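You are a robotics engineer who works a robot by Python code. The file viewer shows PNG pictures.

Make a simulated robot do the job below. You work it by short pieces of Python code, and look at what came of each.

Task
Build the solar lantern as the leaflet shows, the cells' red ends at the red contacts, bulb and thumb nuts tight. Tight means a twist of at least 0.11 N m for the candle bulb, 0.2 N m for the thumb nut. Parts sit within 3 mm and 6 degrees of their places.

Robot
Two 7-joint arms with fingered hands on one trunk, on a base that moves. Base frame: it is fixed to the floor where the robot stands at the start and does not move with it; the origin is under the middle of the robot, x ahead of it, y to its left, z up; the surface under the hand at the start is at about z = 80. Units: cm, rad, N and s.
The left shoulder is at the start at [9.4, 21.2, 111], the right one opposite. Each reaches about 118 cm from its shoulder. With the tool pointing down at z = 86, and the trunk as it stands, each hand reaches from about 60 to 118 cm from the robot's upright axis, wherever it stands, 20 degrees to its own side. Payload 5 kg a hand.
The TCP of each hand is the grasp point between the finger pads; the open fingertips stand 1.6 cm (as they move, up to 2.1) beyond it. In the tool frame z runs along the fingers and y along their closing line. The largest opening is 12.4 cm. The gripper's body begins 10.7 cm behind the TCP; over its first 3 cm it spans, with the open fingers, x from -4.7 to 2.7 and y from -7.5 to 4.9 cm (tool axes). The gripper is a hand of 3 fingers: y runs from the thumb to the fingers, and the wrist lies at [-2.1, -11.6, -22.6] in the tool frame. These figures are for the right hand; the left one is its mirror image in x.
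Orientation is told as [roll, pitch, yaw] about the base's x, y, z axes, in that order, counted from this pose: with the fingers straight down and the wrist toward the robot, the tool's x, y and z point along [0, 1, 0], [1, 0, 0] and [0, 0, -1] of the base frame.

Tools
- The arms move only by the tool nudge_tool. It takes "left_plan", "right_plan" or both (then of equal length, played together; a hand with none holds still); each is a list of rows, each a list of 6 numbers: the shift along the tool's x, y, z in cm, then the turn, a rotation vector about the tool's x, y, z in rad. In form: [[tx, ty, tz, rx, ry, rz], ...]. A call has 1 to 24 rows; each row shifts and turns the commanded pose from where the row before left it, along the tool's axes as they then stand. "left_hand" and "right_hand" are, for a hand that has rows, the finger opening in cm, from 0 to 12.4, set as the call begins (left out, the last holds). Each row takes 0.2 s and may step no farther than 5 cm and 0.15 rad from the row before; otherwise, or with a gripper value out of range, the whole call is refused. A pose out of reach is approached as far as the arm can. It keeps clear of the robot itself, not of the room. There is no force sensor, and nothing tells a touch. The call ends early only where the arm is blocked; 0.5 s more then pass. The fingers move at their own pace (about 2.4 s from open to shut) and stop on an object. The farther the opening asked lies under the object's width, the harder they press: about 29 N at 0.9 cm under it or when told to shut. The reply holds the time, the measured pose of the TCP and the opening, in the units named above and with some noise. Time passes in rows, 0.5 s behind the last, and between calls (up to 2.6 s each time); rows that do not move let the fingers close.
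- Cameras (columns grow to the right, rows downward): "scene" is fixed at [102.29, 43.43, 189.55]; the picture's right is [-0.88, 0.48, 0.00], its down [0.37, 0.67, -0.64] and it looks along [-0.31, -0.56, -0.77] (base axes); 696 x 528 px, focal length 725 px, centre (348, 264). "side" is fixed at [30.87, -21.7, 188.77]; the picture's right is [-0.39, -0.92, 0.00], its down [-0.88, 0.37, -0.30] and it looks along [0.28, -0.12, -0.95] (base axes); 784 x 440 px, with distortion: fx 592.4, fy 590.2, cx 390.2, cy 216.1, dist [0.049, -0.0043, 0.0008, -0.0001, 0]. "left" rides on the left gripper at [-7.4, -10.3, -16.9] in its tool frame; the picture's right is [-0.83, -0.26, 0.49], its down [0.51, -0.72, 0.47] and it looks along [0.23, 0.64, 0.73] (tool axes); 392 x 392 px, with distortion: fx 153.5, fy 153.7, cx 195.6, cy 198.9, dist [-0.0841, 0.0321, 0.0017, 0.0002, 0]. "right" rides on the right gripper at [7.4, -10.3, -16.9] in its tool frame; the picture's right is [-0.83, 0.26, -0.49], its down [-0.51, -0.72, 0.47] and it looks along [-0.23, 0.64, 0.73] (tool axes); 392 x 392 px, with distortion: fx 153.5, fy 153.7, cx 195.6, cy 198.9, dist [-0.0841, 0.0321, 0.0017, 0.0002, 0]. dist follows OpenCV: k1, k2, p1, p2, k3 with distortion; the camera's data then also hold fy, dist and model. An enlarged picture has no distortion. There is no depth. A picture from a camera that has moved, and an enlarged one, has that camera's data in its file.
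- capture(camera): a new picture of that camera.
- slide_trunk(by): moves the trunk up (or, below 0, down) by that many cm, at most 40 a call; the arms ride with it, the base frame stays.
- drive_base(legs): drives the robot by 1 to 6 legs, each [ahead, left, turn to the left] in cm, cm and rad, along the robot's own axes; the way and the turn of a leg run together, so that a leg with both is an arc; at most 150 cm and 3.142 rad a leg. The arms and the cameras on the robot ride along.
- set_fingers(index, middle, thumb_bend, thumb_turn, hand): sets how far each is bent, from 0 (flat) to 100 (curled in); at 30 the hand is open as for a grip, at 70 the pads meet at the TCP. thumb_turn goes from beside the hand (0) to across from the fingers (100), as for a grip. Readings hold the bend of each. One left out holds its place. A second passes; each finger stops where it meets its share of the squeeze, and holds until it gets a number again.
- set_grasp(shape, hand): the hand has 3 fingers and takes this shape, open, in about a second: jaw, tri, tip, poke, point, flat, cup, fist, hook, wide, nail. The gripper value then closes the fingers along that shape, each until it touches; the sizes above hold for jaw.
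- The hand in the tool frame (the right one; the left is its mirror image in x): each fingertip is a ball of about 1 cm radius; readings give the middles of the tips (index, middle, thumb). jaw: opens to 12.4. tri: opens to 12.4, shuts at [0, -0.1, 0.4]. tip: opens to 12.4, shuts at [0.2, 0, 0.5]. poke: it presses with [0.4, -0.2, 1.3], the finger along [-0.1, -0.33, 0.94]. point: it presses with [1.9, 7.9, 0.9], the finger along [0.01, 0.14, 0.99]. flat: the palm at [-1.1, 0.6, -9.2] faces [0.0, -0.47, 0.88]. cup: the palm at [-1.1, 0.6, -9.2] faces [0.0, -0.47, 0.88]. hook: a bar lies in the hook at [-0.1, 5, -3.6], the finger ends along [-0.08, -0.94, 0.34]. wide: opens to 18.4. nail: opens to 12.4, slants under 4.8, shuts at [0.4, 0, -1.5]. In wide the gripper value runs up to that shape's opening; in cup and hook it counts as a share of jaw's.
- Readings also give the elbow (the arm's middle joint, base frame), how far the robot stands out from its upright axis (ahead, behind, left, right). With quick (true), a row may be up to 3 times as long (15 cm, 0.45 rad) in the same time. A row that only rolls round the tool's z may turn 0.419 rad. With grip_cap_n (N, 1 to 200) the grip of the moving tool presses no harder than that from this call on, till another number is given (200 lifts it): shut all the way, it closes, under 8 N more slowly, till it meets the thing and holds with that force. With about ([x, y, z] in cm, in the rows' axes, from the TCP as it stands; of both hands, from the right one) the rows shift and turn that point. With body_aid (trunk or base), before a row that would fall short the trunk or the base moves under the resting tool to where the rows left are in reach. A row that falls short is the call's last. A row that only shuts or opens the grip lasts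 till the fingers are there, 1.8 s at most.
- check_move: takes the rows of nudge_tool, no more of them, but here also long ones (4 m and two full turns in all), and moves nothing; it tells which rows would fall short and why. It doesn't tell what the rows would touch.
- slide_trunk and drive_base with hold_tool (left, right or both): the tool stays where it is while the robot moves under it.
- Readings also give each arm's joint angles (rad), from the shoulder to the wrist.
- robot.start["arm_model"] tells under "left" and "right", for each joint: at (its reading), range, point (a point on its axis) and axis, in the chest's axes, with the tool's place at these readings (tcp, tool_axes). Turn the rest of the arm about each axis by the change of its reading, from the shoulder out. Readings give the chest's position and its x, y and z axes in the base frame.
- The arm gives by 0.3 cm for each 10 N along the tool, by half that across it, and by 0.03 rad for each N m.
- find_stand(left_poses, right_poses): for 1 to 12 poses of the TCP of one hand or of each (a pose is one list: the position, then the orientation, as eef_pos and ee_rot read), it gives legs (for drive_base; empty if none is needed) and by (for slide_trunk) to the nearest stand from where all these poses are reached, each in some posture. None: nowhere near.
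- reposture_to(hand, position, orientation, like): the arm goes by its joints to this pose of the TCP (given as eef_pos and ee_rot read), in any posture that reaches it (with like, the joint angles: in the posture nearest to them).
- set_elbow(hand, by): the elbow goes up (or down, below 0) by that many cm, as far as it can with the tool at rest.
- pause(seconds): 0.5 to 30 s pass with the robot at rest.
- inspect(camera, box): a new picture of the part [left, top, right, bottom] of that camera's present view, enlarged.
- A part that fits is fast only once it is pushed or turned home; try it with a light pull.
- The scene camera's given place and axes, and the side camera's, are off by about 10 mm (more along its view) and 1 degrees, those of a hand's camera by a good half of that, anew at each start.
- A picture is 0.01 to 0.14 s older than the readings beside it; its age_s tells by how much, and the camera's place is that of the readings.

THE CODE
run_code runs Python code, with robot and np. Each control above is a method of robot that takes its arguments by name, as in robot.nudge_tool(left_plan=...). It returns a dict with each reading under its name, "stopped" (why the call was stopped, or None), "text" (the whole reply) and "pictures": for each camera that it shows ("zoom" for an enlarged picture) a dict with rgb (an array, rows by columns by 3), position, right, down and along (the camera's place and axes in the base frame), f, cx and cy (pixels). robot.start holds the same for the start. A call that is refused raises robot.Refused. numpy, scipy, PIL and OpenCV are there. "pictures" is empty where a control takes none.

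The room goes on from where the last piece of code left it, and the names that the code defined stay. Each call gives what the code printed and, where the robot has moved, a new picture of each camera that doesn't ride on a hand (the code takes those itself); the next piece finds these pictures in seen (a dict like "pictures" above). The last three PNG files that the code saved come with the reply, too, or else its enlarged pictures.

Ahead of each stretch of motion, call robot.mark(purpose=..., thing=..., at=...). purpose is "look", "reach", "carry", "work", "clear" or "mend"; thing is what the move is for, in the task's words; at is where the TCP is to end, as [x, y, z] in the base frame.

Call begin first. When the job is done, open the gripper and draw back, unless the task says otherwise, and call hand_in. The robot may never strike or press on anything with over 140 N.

Request:
begin()

```text
The code runs in /workdir/runs/start0.
time_s: 0.0
left_eef_pos: [74.77, -4.37, 112.34]
left_ee_rot: [-0.001, 0.0, 0.001]
left_width: 12.36
left_shape: jaw
left_bend: [30.0, 30.0, 30.0, 97.0]
left_fingertips: [[-0.92, 7.02, 0.39], [1.57, 7.09, 0.51], [0.01, -7.19, 0.22]]
left_joint angles: [2.08, 0.297, -0.908, 1.784, 0.885, -2.011, 1.08]
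left_elbow: [55.9, 32.72, 108.23]
right_eef_pos: [40.57, -54.4, 107.37]
right_ee_rot: [0.0, 0.0, 0.0]
right_width: 12.41
right_shape: jaw
right_bend: [30.0, 30.0, 30.0, 97.0]
right_fingertips: [[0.85, 7.16, 0.41], [-1.6, 7.22, 0.44], [-0.02, -7.22, 0.12]]
right_joint angles: [0.211, 1.133, 1.293, 2.29, 1.541, -1.866, 0.307]
right_elbow: [3.98, -66.09, 94.74]
trunk travel left (down, up): [-30.0, 26.3]
robot x, y, heading: [0.04, 0.28, 0.003]
stands out: [84.4, 29.4, 41.0, 73.7]
chest position: [7.74, 0.03, 112.08]
chest axes: [[0.8194, 0.0, -0.5732], [0.0, 1.0, 0.0], [0.5732, 0.0, 0.8194]]
at 0 s; pictures: scene, side
```

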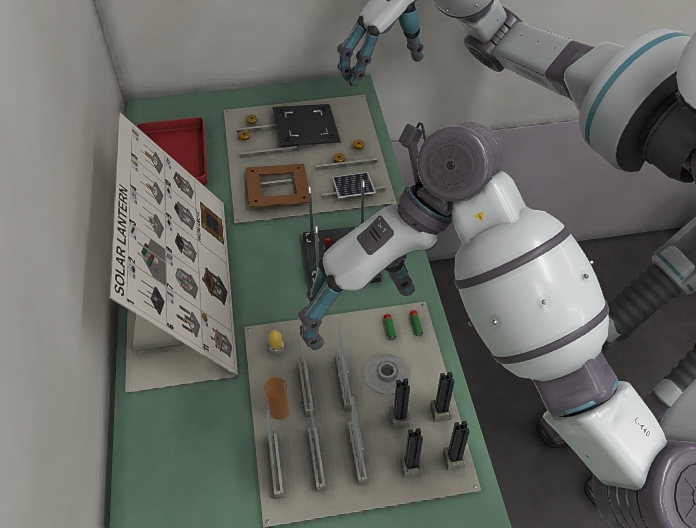

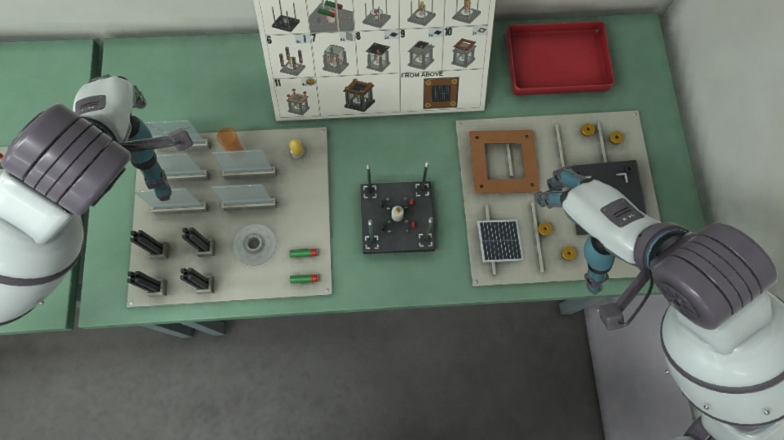

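```python
from PIL import Image
import cv2
def save(p,name,scale=1):
    im=Image.fromarray(np.asarray(p['rgb'] if isinstance(p,dict) else p).astype(np.uint8))
    if scale!=1: im=im.resize((int(im.width*scale),int(im.height*scale)),Image.LANCZOS)
    im.save(name)
print(robot.start.keys())
print(robot.start['arm_model'])
for k,v in robot.start['pictures'].items(): print(k,{a:b for a,b in v.items() if a!='rgb'})
r=robot.inspect(camera='side',box=[250,0,380,125]); print(r['text']); print({a:b for a,b in r['pictures']['zoom'].items() if a!='rgb'}, r['pictures']['zoom']['rgb'].shape)
save(r['pictures']['zoom'],'a.png')
r=robot.inspect(camera='side',box=[370,0,500,125]);save(r['pictures']['zoom'],'b.png')
r=robot.inspect(camera='scene',box=[100,110,250,380]);save(r['pictures']['zoom'],'c.png')
```

```text
dict_keys(['stopped', 'text', 'time_s', 'left_eef_pos', 'left_ee_rot', 'left_width', 'left_shape', 'left_bend', 'left_fingertips', 'left_joint angles', 'left_elbow', 'right_eef_pos', 'right_ee_rot', 'right_width', 'right_shape', 'right_bend', 'right_fingertips', 'right_joint angles', 'right_elbow', 'trunk travel left (down, up)', 'robot x, y, heading', 'stands out', 'chest position', 'chest axes', 'pictures', 'arm_model'])
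{'left': {'at': [2.08026, 0.2974, -0.9074, 1.78303, 0.88575, -2.0101, 1.07984], 'range': [[-1.15192, 2.96706], [-0.40143, 2.56563], [-2.56563, 2.56563], [0.03491, 2.51327], [-2.86234, 2.86234], [-2.00713, 2.00713], [-3.00197, 3.00197]], 'point': [[2.0, 12.79, 0.0], [2.0, 21.17, 0.0], [13.98, 25.38, 6.69], [41.58, 32.49, 24.64], [40.58, 21.67, 34.36], [32.41, -2.3, 50.5], [37.64, -2.3, 48.8]], 'axis': [[0.0, -1.0, 0.0], [-0.4877, 0.0, 0.873], [-0.8347, -0.2931, -0.4663], [0.5418, -0.5887, -0.5999], [0.2723, 0.7982, -0.5374], [-0.2729, -0.4715, -0.8386], [-0.9509, 0.0, 0.3095]], 'slides': [False, False, False, False, False, False, False], 'tcp': [54.82, -4.44, 38.66], 'tool_axes': [[-0.0001, 1.0, -0.0001], [0.8194, 0.0001, 0.5732], [0.5732, 0.0, -0.8194]]}, 'right': {'at': [0.21153, 1.1322, 1.29259, 2.29057, 1.54078, -1.86593, 0.3077], 'range': [[-1.15192, 2.96706], [-0.40143, 2.56563], [-2.56563, 2.56563], [0.03491, 2.51327], [-2.86234, 2.86234], [-2.00713, 2.00713], [-3.00197, 3.00197]], 'point': [[2.0, -12.8, 0.0], [2.0, -21.17, 0.0], [3.28, -34.17, -5.96], [6.58, -65.95, -16.6], [7.1, -65.27, -2.05], [7.27, -56.57, 26.69], [12.5, -56.57, 24.99]], 'axis': [[0.0, -1.0, 0.0], [-0.9777, 0.0, -0.2101], [0.0892, -0.9053, -0.4153], [-0.9923, -0.1167, 0.0411], [0.0056, 0.2897, 0.9571], [0.0938, -0.953, 0.2879], [0.9509, 0.0001, -0.3096]], 'slides': [False, False, False, False, False, False, False], 'tcp': [29.68, -54.43, 14.85], 'tool_axes': [[0.0, 1.0, 0.0], [0.8195, 0.0, 0.5731], [0.5731, 0.0001, -0.8195]]}}
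scene {'position': array([102.29,  43.43, 189.55]), 'right': array([-0.8769,  0.4806,  0.    ]), 'down': array([ 0.3692,  0.6736, -0.6402]), 'along': array([-0.3077, -0.5614, -0.7682]), 'f': 725.3, 'cx': 348.0, 'cy': 264.0, 'age_s': 0.03}
right {'position': array([ 30.27, -47.05, 124.2 ]), 'right': array([ 0.2609, -0.8297,  0.4934]), 'down': array([-0.7219, -0.507 , -0.4709]), 'along': array([ 0.6409, -0.2333, -0.7313]), 'f': 153.5, 'cx': 195.6, 'cy': 198.9, 'fy': 153.7, 'dist': array([-0.0841,  0.0321,  0.0017,  0.0002,  0.    ]), 'model': 'radial', 'age_s': 0.028}
left {'position': array([ 64.58, -11.83, 129.25]), 'right': array([-0.2618, -0.8301, -0.4924]), 'down': array([-0.7223,  0.5068, -0.4705]), 'along': array([ 0.64  ,  0.2325, -0.7323]), 'f': 153.5, 'cx': 195.6, 'cy': 198.9, 'fy': 153.7, 'dist': array([-0.0841,  0.0321,  0.0017,  0.0002,  0.    ]), 'model': 'radial', 'age_s': 0.037}
side {'position': array([ 30.87, -21.7 , 188.77]), 'right': array([-0.3882, -0.9216,  0.    ]), 'down': array([-0.8792,  0.3704, -0.2998]), 'along': array([ 0.2763, -0.1164, -0.954 ]), 'f': 592.4, 'cx': 390.2, 'cy': 216.1, 'fy': 590.2, 'dist': array([ 0.049 , -0.0043,  0.0008, -0.0001,  0.    ]), 'model': 'radial', 'age_s': 0.044}
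3.56 times; it has an f, cx and cy of its own
{'position': array([ 30.87, -21.7 , 188.77]), 'right': array([-0.3882, -0.9216,  0.    ]), 'down': array([-0.8792,  0.3704, -0.2998]), 'along': array([ 0.2763, -0.1164, -0.954 ]), 'f': 2109.0, 'cx': 658.6, 'cy': 767.8, 'age_s': 0.044} (443, 784, 3)
at 0 s; pictures: a.png, b.png, c.png
```

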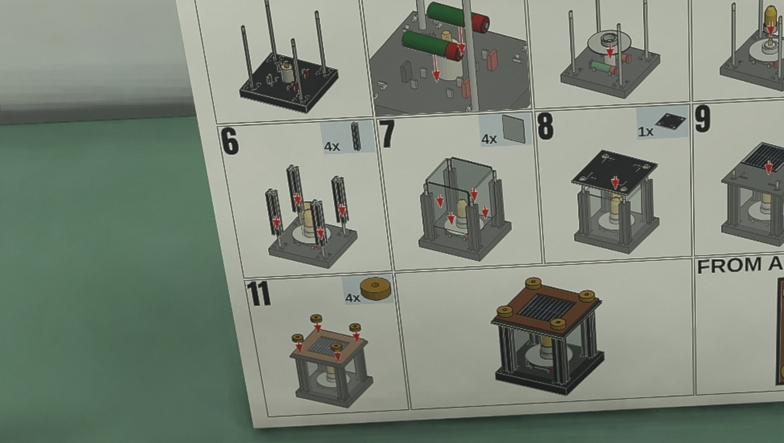

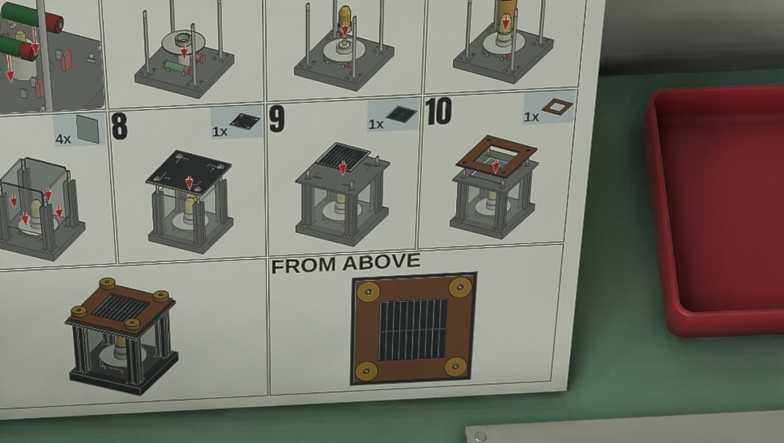

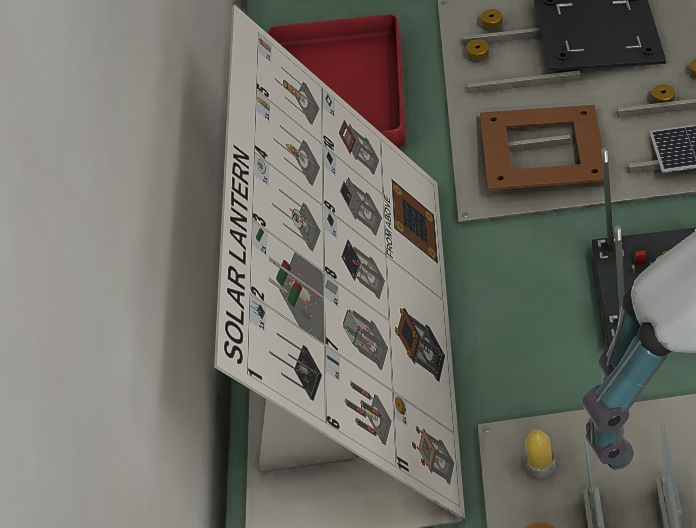

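```python
r=robot.inspect(camera='scene',box=[110,215,190,320]);a=r['pictures']['zoom']['rgb']; print(r['text'])
r=robot.inspect(camera='scene',box=[110,125,190,230]);b=r['pictures']['zoom']['rgb']
save(np.concatenate([np.rot90(a,-1),np.rot90(b,-1)],1),'a.png',1.3)
l=robot.capture(camera='left')['pictures']['left']; rr=robot.capture(camera='right')['pictures']['right']
save(np.concatenate([l['rgb'],rr['rgb']],1),'b.png',2)
```

```text
5.03 times; it has an f, cx and cy of its own
at 0 s; pictures: a.png, b.png
```

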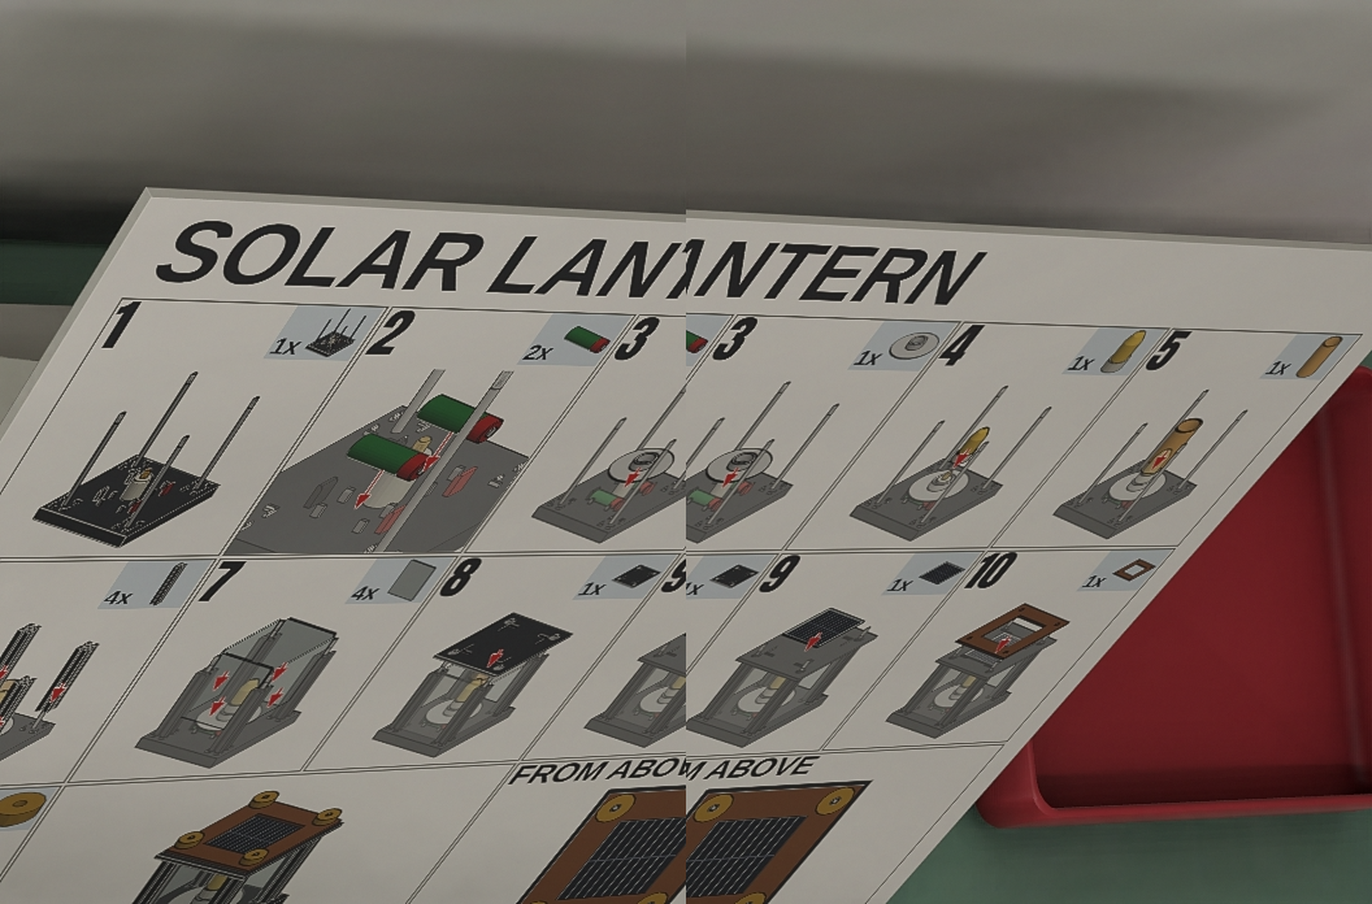

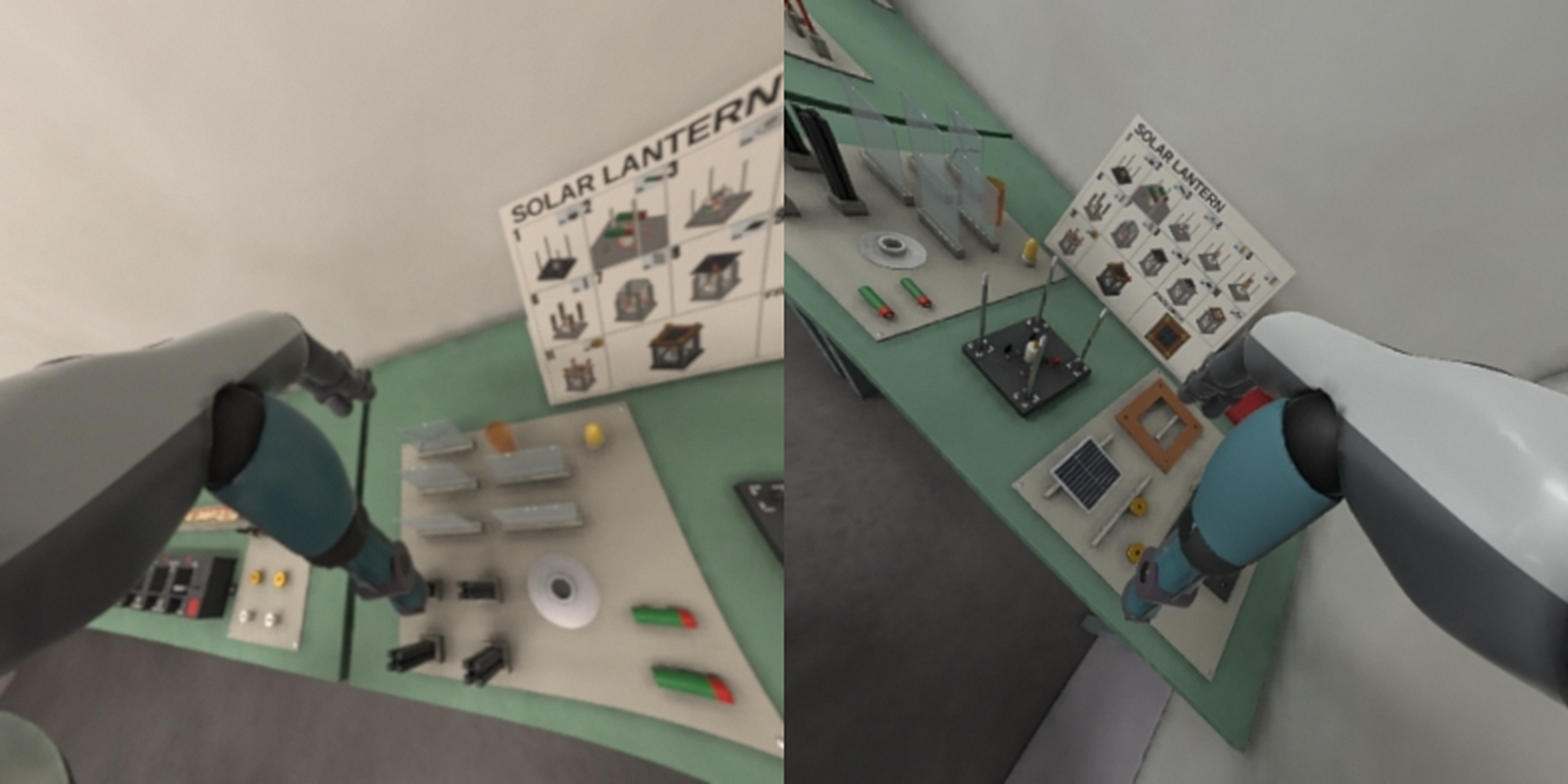

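```python
def zoom(cam,box,name=None,scale=1):
    r=robot.inspect(camera=cam,box=[int(x) for x in box]); p=r['pictures']['zoom']
    if name: save(p,name,scale)
    return p
Z={}
Z['base_side']=zoom('side',[335,155,465,260],'a.png',1.8)
Z['l_side']=zoom('side',[120,115,240,215],'b.png',1.8)
Z['l2_side']=zoom('side',[120,215,240,305],'c.png',1.8)
```

```text
at 0 s; pictures: a.png, b.png, c.png
```

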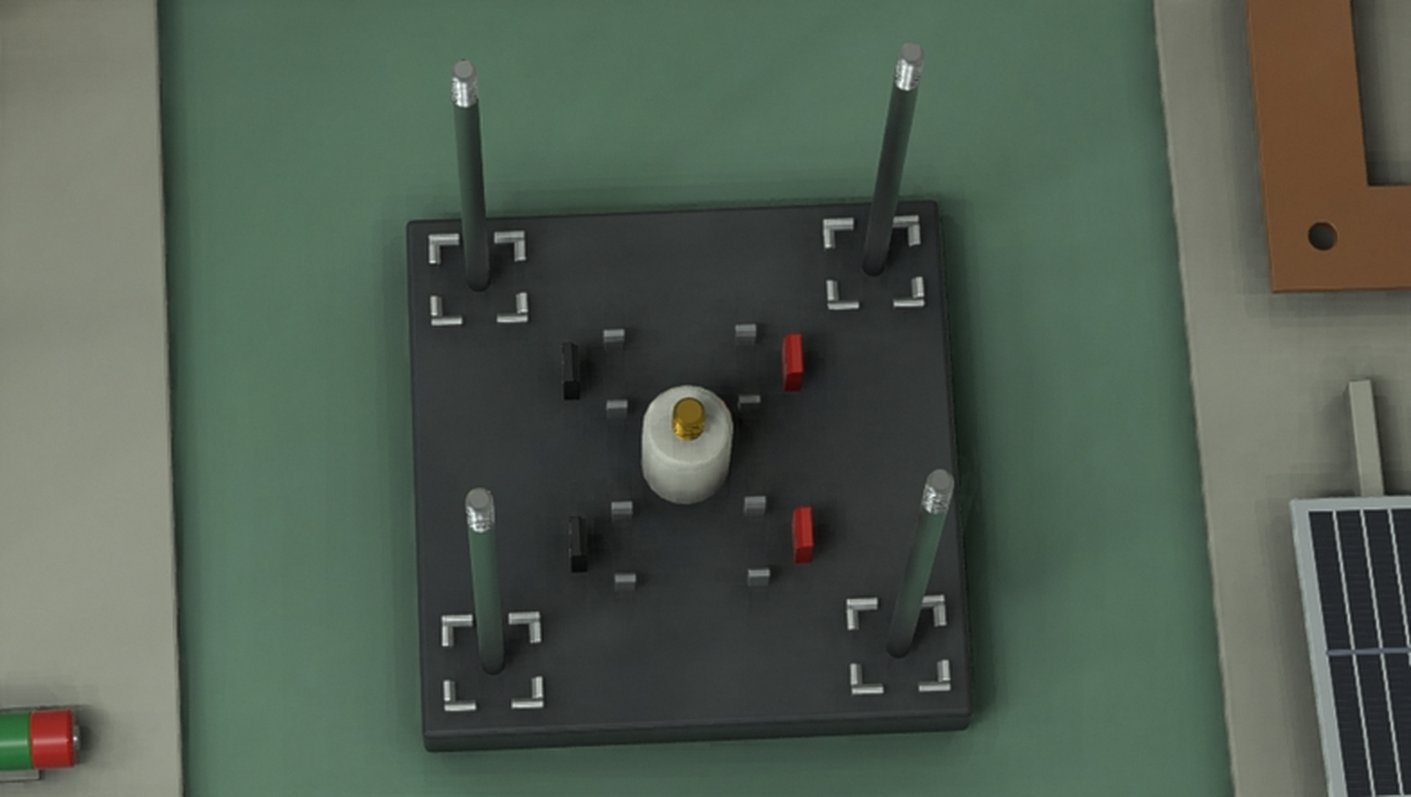

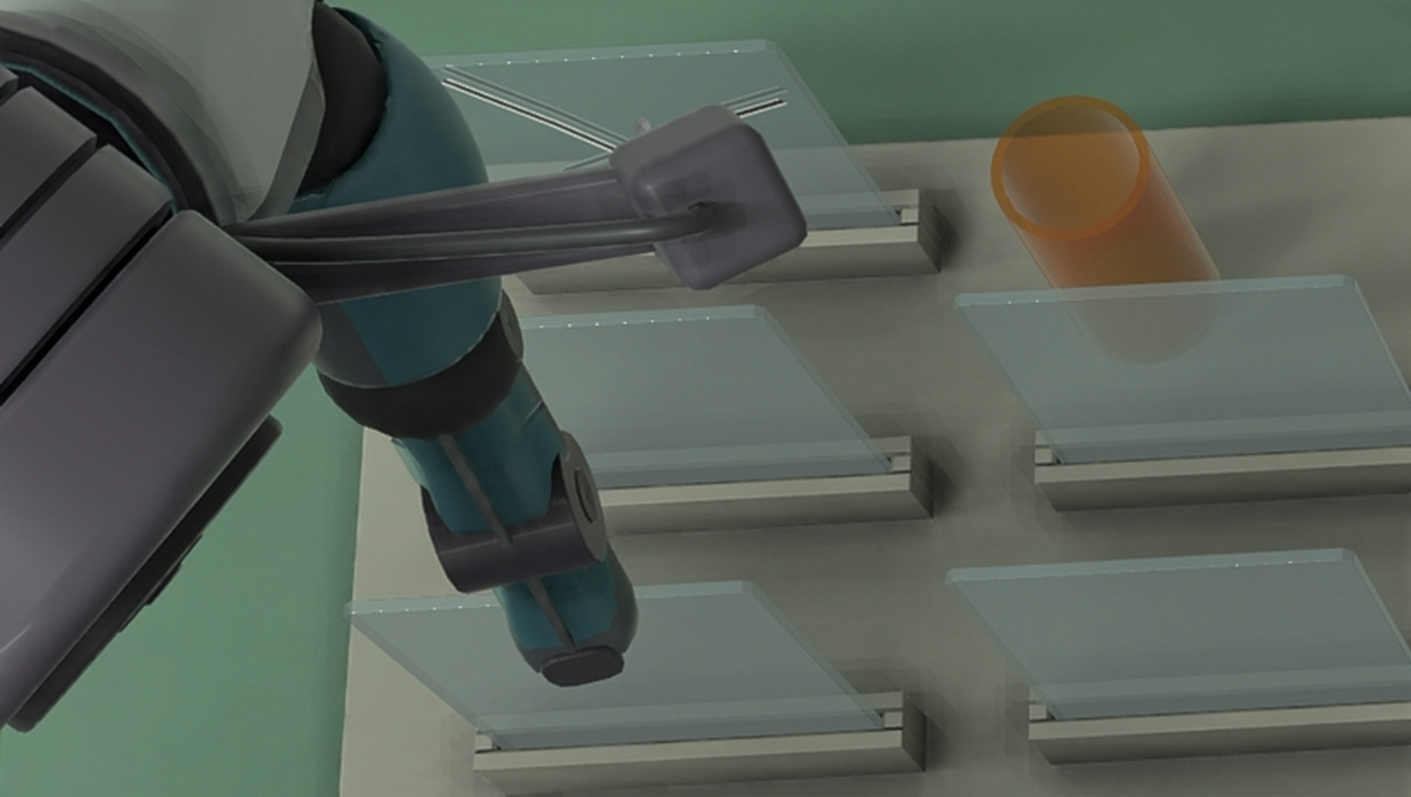

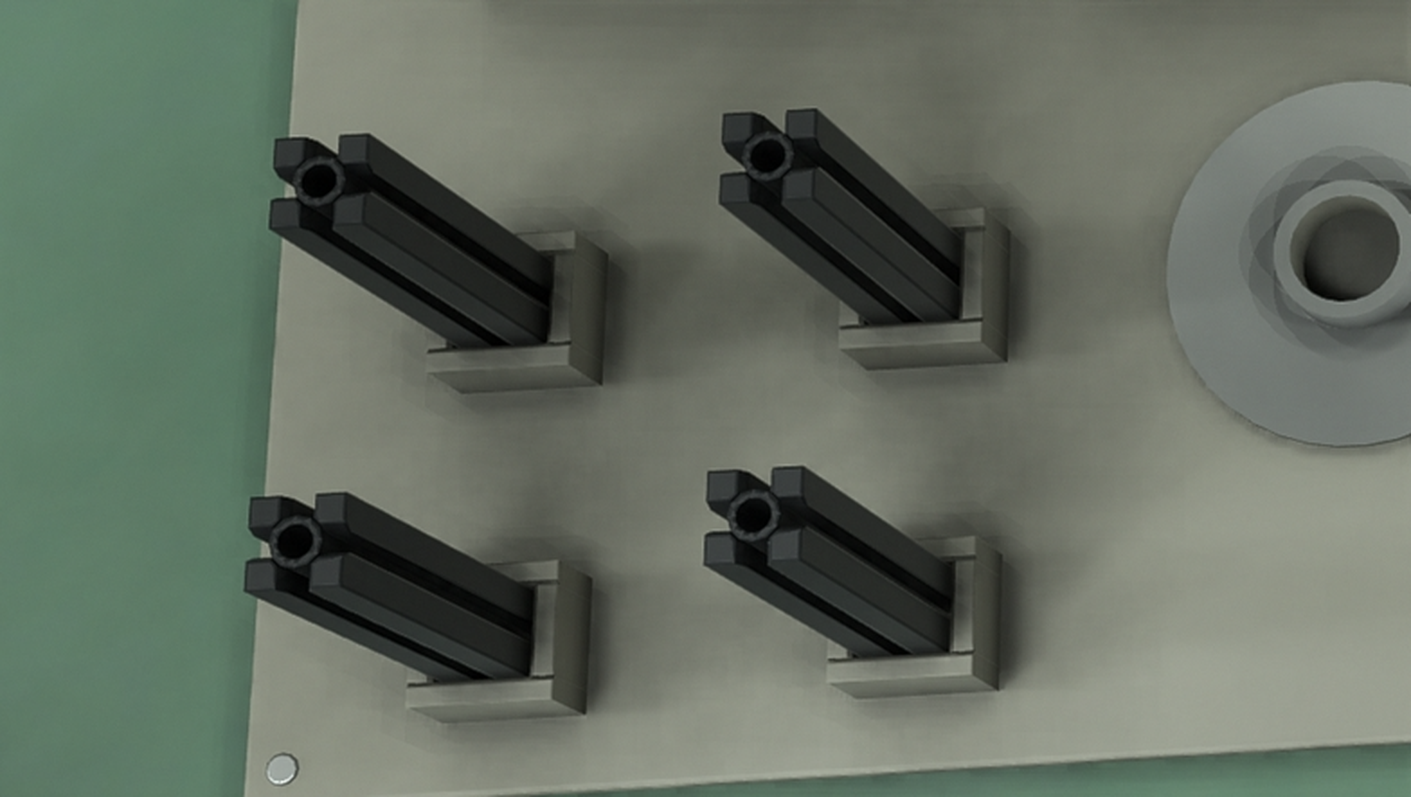

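```python
Z['l3_side']=zoom('side',[215,215,335,295],'a.png',1.8)
Z['r_side']=zoom('side',[460,115,650,290],'b.png',1.8)
Z['l4_side']=zoom('side',[205,115,335,215],'c.png',1.8)
```

```text
at 0 s; pictures: a.png, b.png, c.png
```

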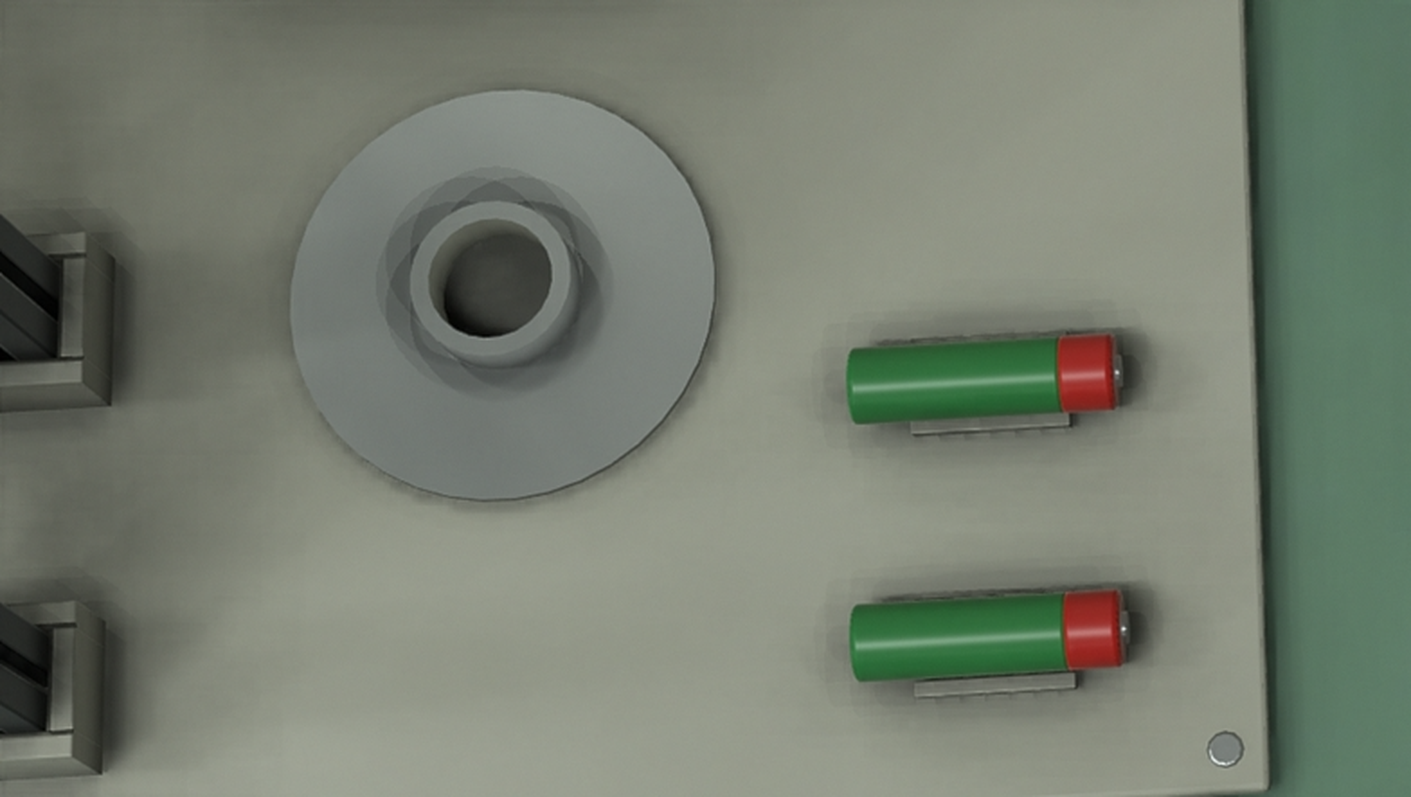

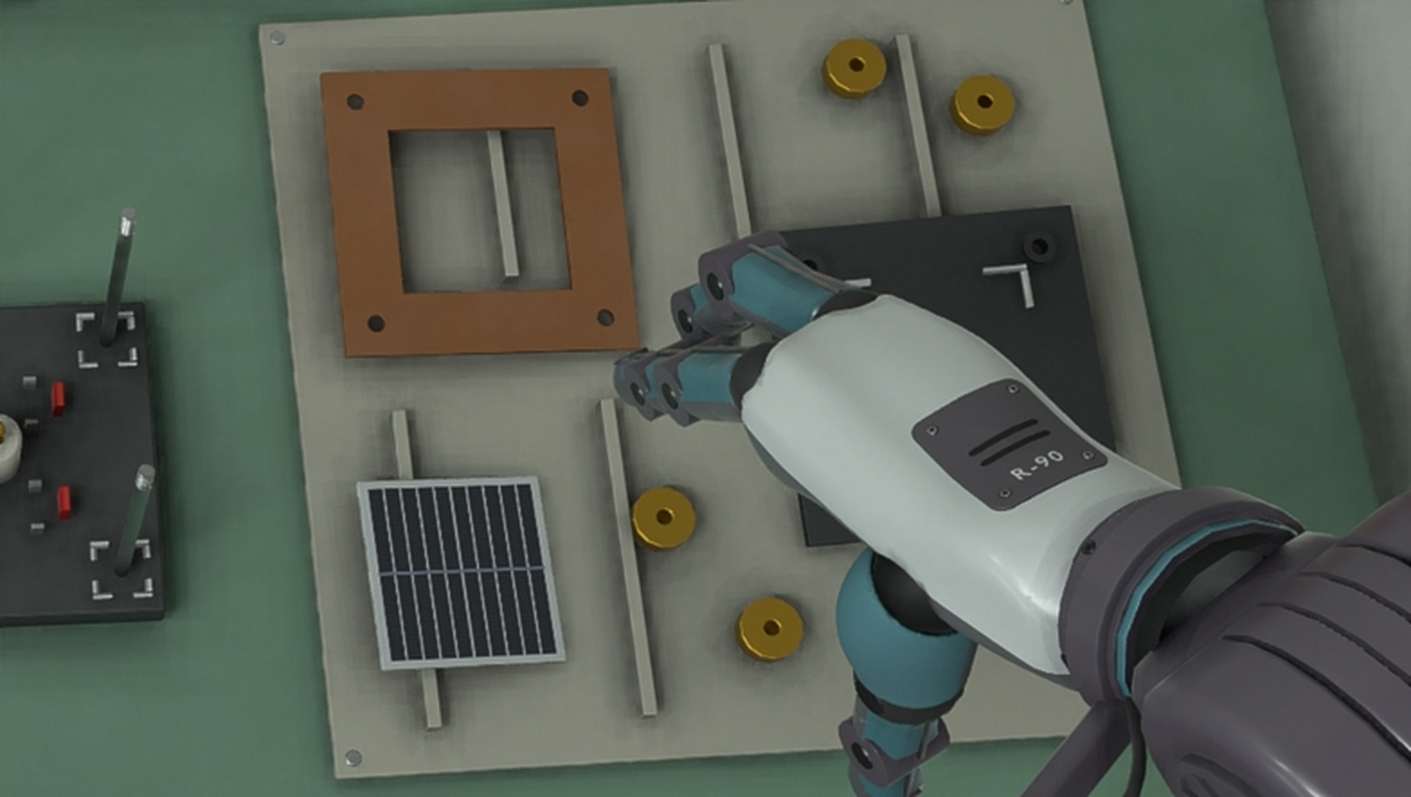

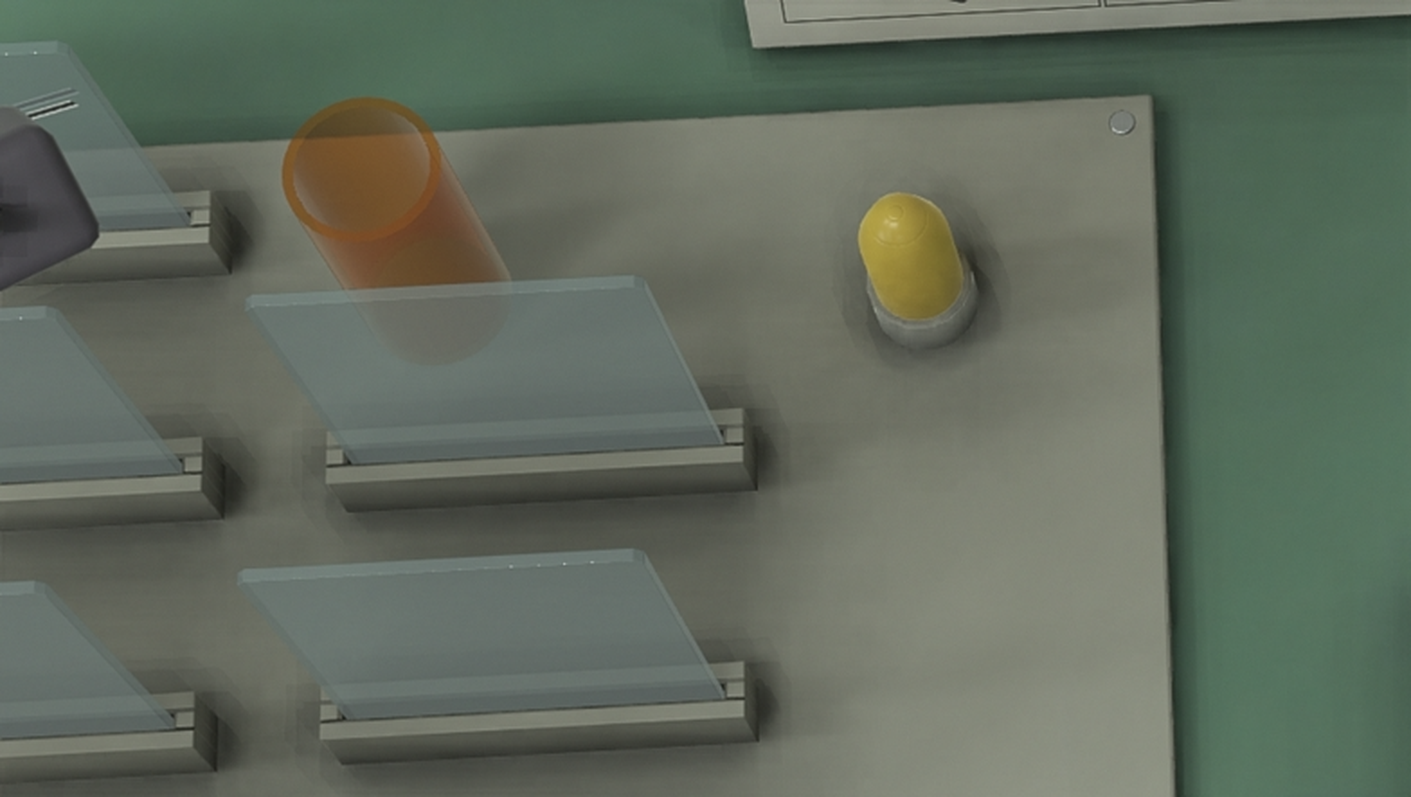

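```python
Z['l_scene']=zoom('scene',[250,320,380,510],'a.png',1.8)
Z['r_scene']=zoom('scene',[225,95,390,225],'b.png',1.8)
Z['l2_scene']=zoom('scene',[355,300,485,490],'c.png',1.8)
```

```text
at 0 s; pictures: a.png, b.png, c.png
```

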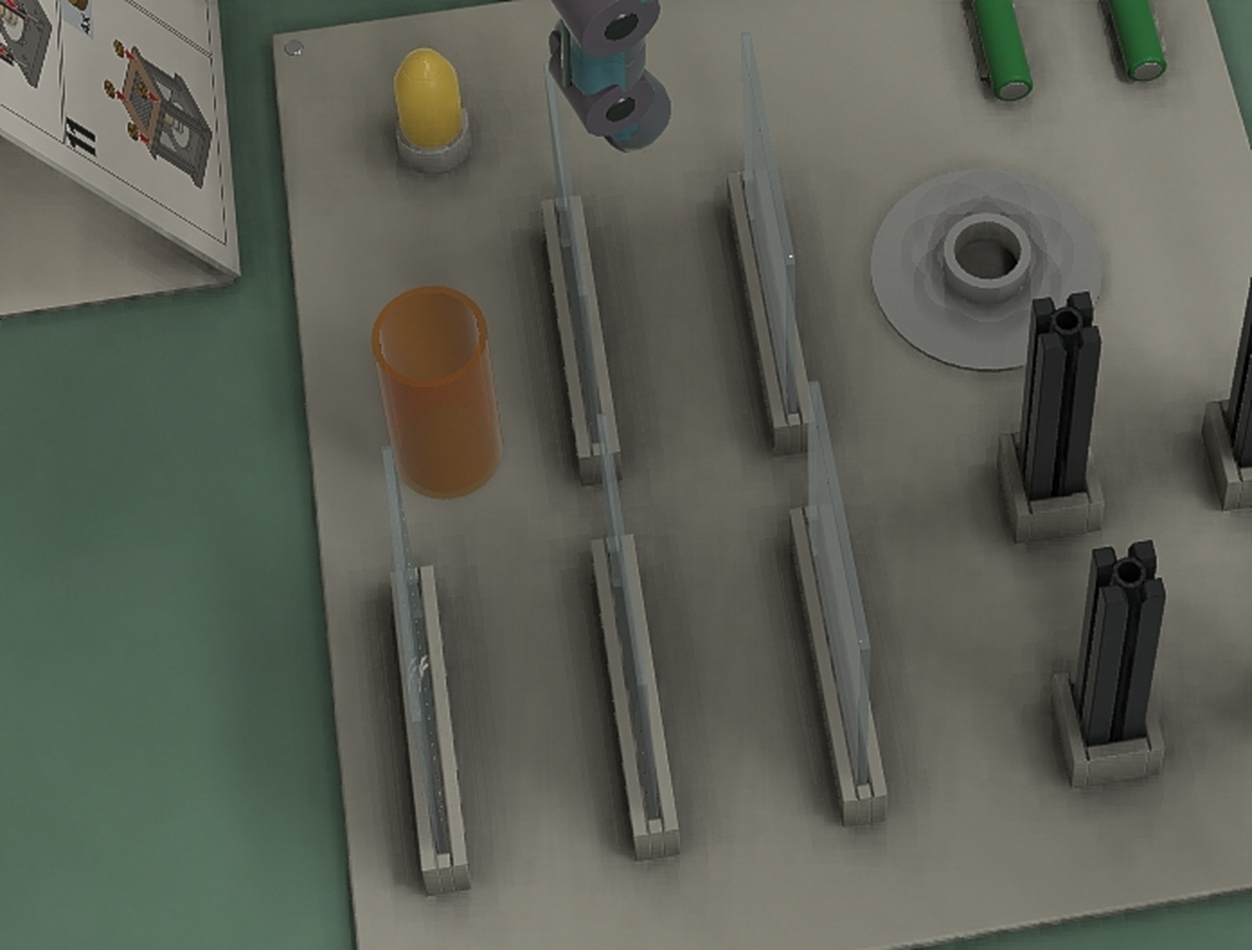

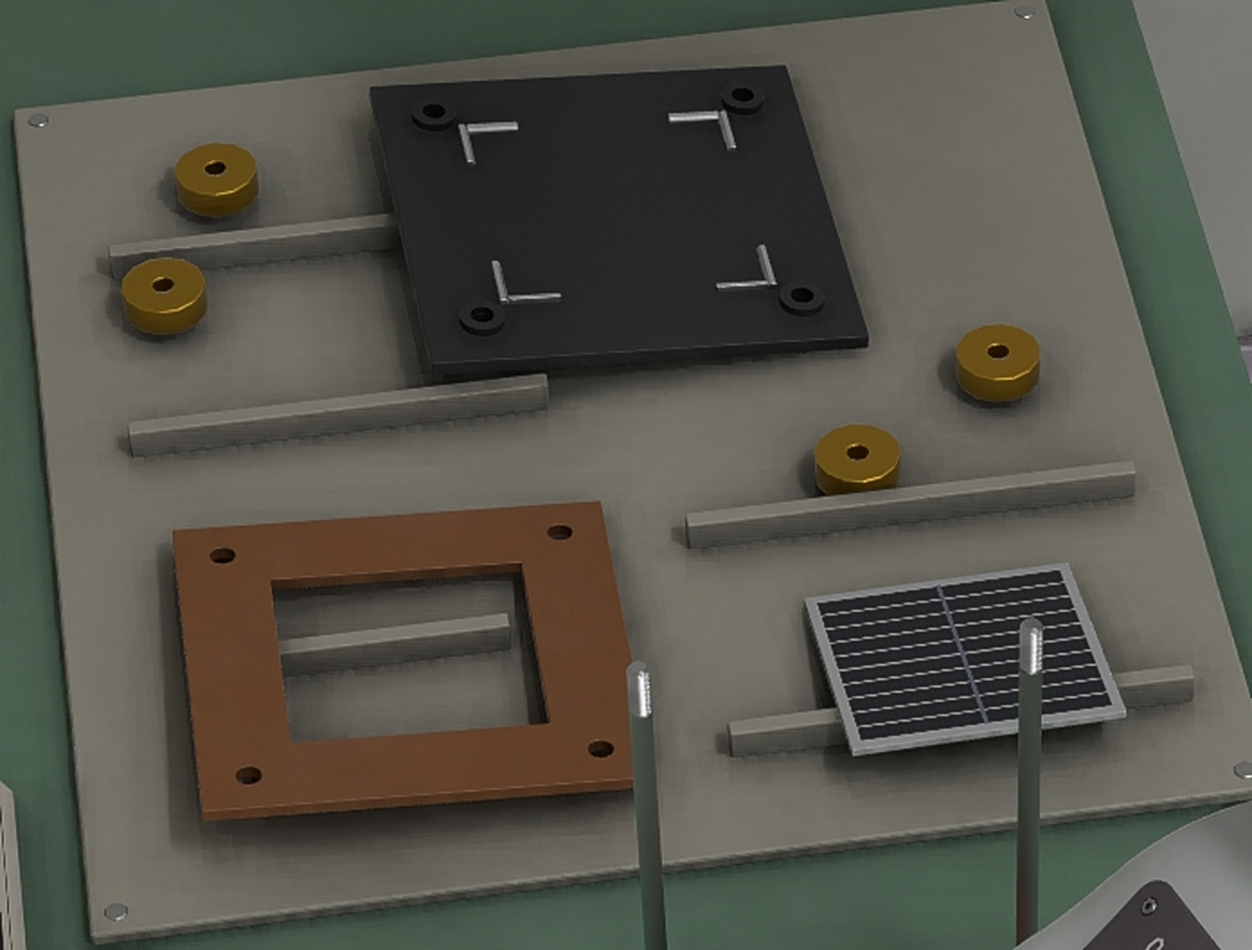

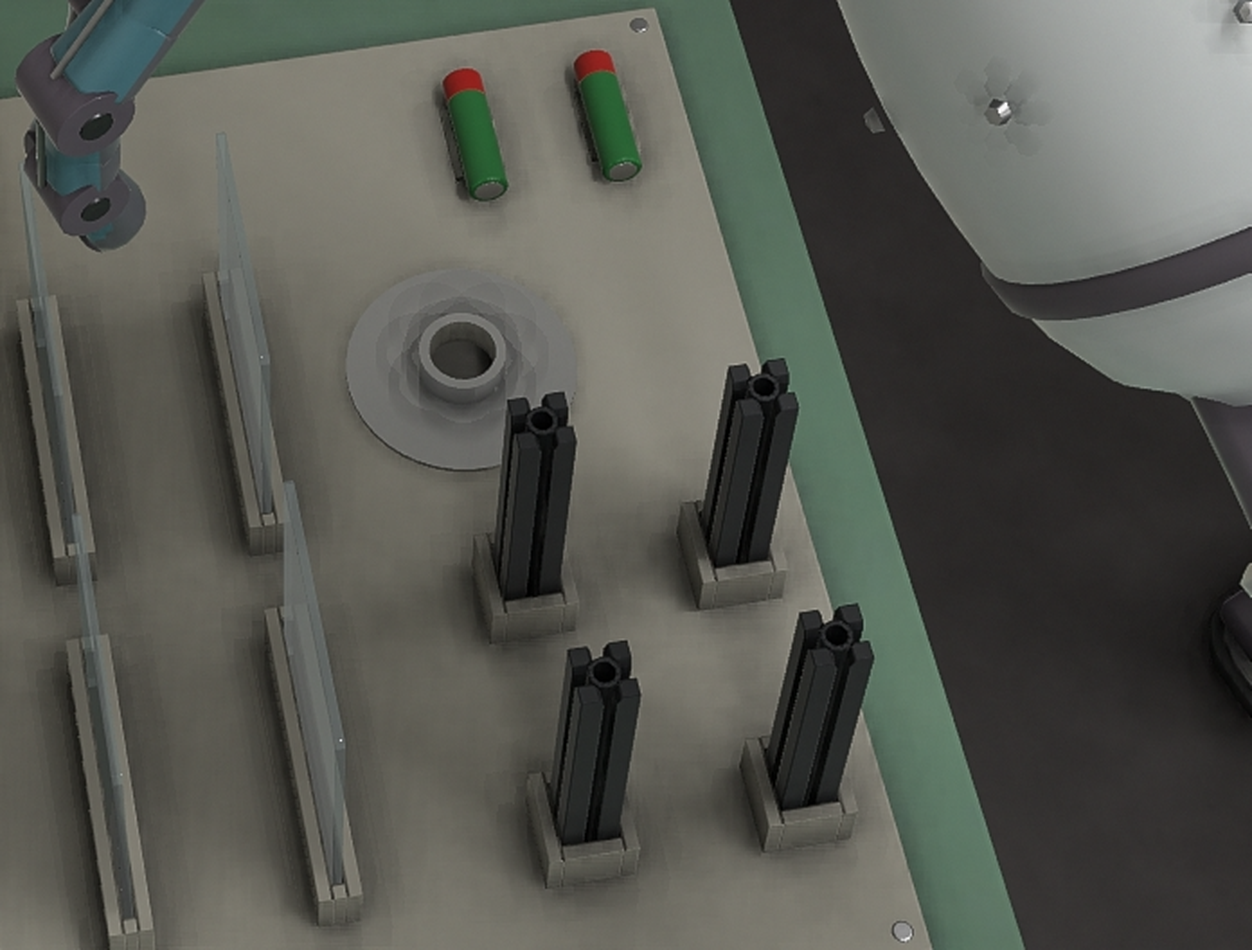

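```python
import time, pickle
from scipy.spatial.transform import Rotation as Rot
from scipy.optimize import least_squares
np.set_printoptions(precision=3,suppress=True,linewidth=160)
for i in range(5):
    r=robot.capture(camera='left'); p=r['pictures']['left']
    print(p['position'],p['right'],p['along'],[k for k in r.keys()] if i==0 else '')
print(r['text'])
r=robot.check_move(left_plan=[[0,0,10,0,0,0]]); print(r)
p=zoom('left',[200,200,265,265]); print({a:b for a,b in p.items() if a!='rgb'},p['rgb'].shape)
p=zoom('right',[80,120,165,210],'a.png',2.5); print({a:b for a,b in p.items() if a!='rgb'},p['rgb'].shape)
p=zoom('right',[95,145,160,210],'b.png',2.5); print({a:b for a,b in p.items() if a!='rgb'},p['rgb'].shape)
```

```text
[ 64.58 -11.83 129.25] [-0.262 -0.83  -0.492] [ 0.64   0.233 -0.732] ['stopped', 'text', 'taken', 'pictures']
[ 64.58 -11.83 129.25] [-0.262 -0.83  -0.492] [ 0.64   0.233 -0.732] 
[ 64.58 -11.83 129.25] [-0.262 -0.83  -0.492] [ 0.64   0.233 -0.732] 
[ 64.58 -11.83 129.25] [-0.262 -0.83  -0.492] [ 0.64   0.233 -0.732] 
[ 64.58 -11.83 129.25] [-0.262 -0.83  -0.492] [ 0.64   0.233 -0.732] 
taken
{'stopped': None, 'text': 'every row is in reach\nleft fingertips at the last pose, as now bent (base frame): [[82.0, -5.3, 102.0], [82.0, -2.8, 101.9], [67.7, -4.4, 102.2]]', 'every row is in reach': '', 'left fingertips at the last pose, as now bent (base frame)': [[82.0, -5.3, 102.0], [82.0, -2.8, 101.9], [67.7, -4.4, 102.2]], 'pictures': {}}
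{'position': array([ 64.58, -11.83, 129.25]), 'right': array([-0.262, -0.83 , -0.492]), 'down': array([-0.722,  0.507, -0.47 ]), 'along': array([ 0.64 ,  0.233, -0.732]), 'f': 899.2, 'cx': -25.9, 'cy': -5.6, 'age_s': 0.037} (392, 392, 3)
{'position': array([ 30.27, -47.05, 124.2 ]), 'right': array([ 0.261, -0.83 ,  0.493]), 'down': array([-0.722, -0.507, -0.471]), 'along': array([ 0.641, -0.233, -0.731]), 'f': 634.9, 'cx': 511.8, 'cy': 344.8, 'age_s': 0.028} (392, 392, 3)
{'position': array([ 30.27, -47.05, 124.2 ]), 'right': array([ 0.261, -0.83 ,  0.493]), 'down': array([-0.722, -0.507, -0.471]), 'along': array([ 0.641, -0.233, -0.731]), 'f': 871.2, 'cx': 595.0, 'cy': 323.4, 'age_s': 0.028} (392, 392, 3)
at 0 s; pictures: scene, side, a.png, b.png
```

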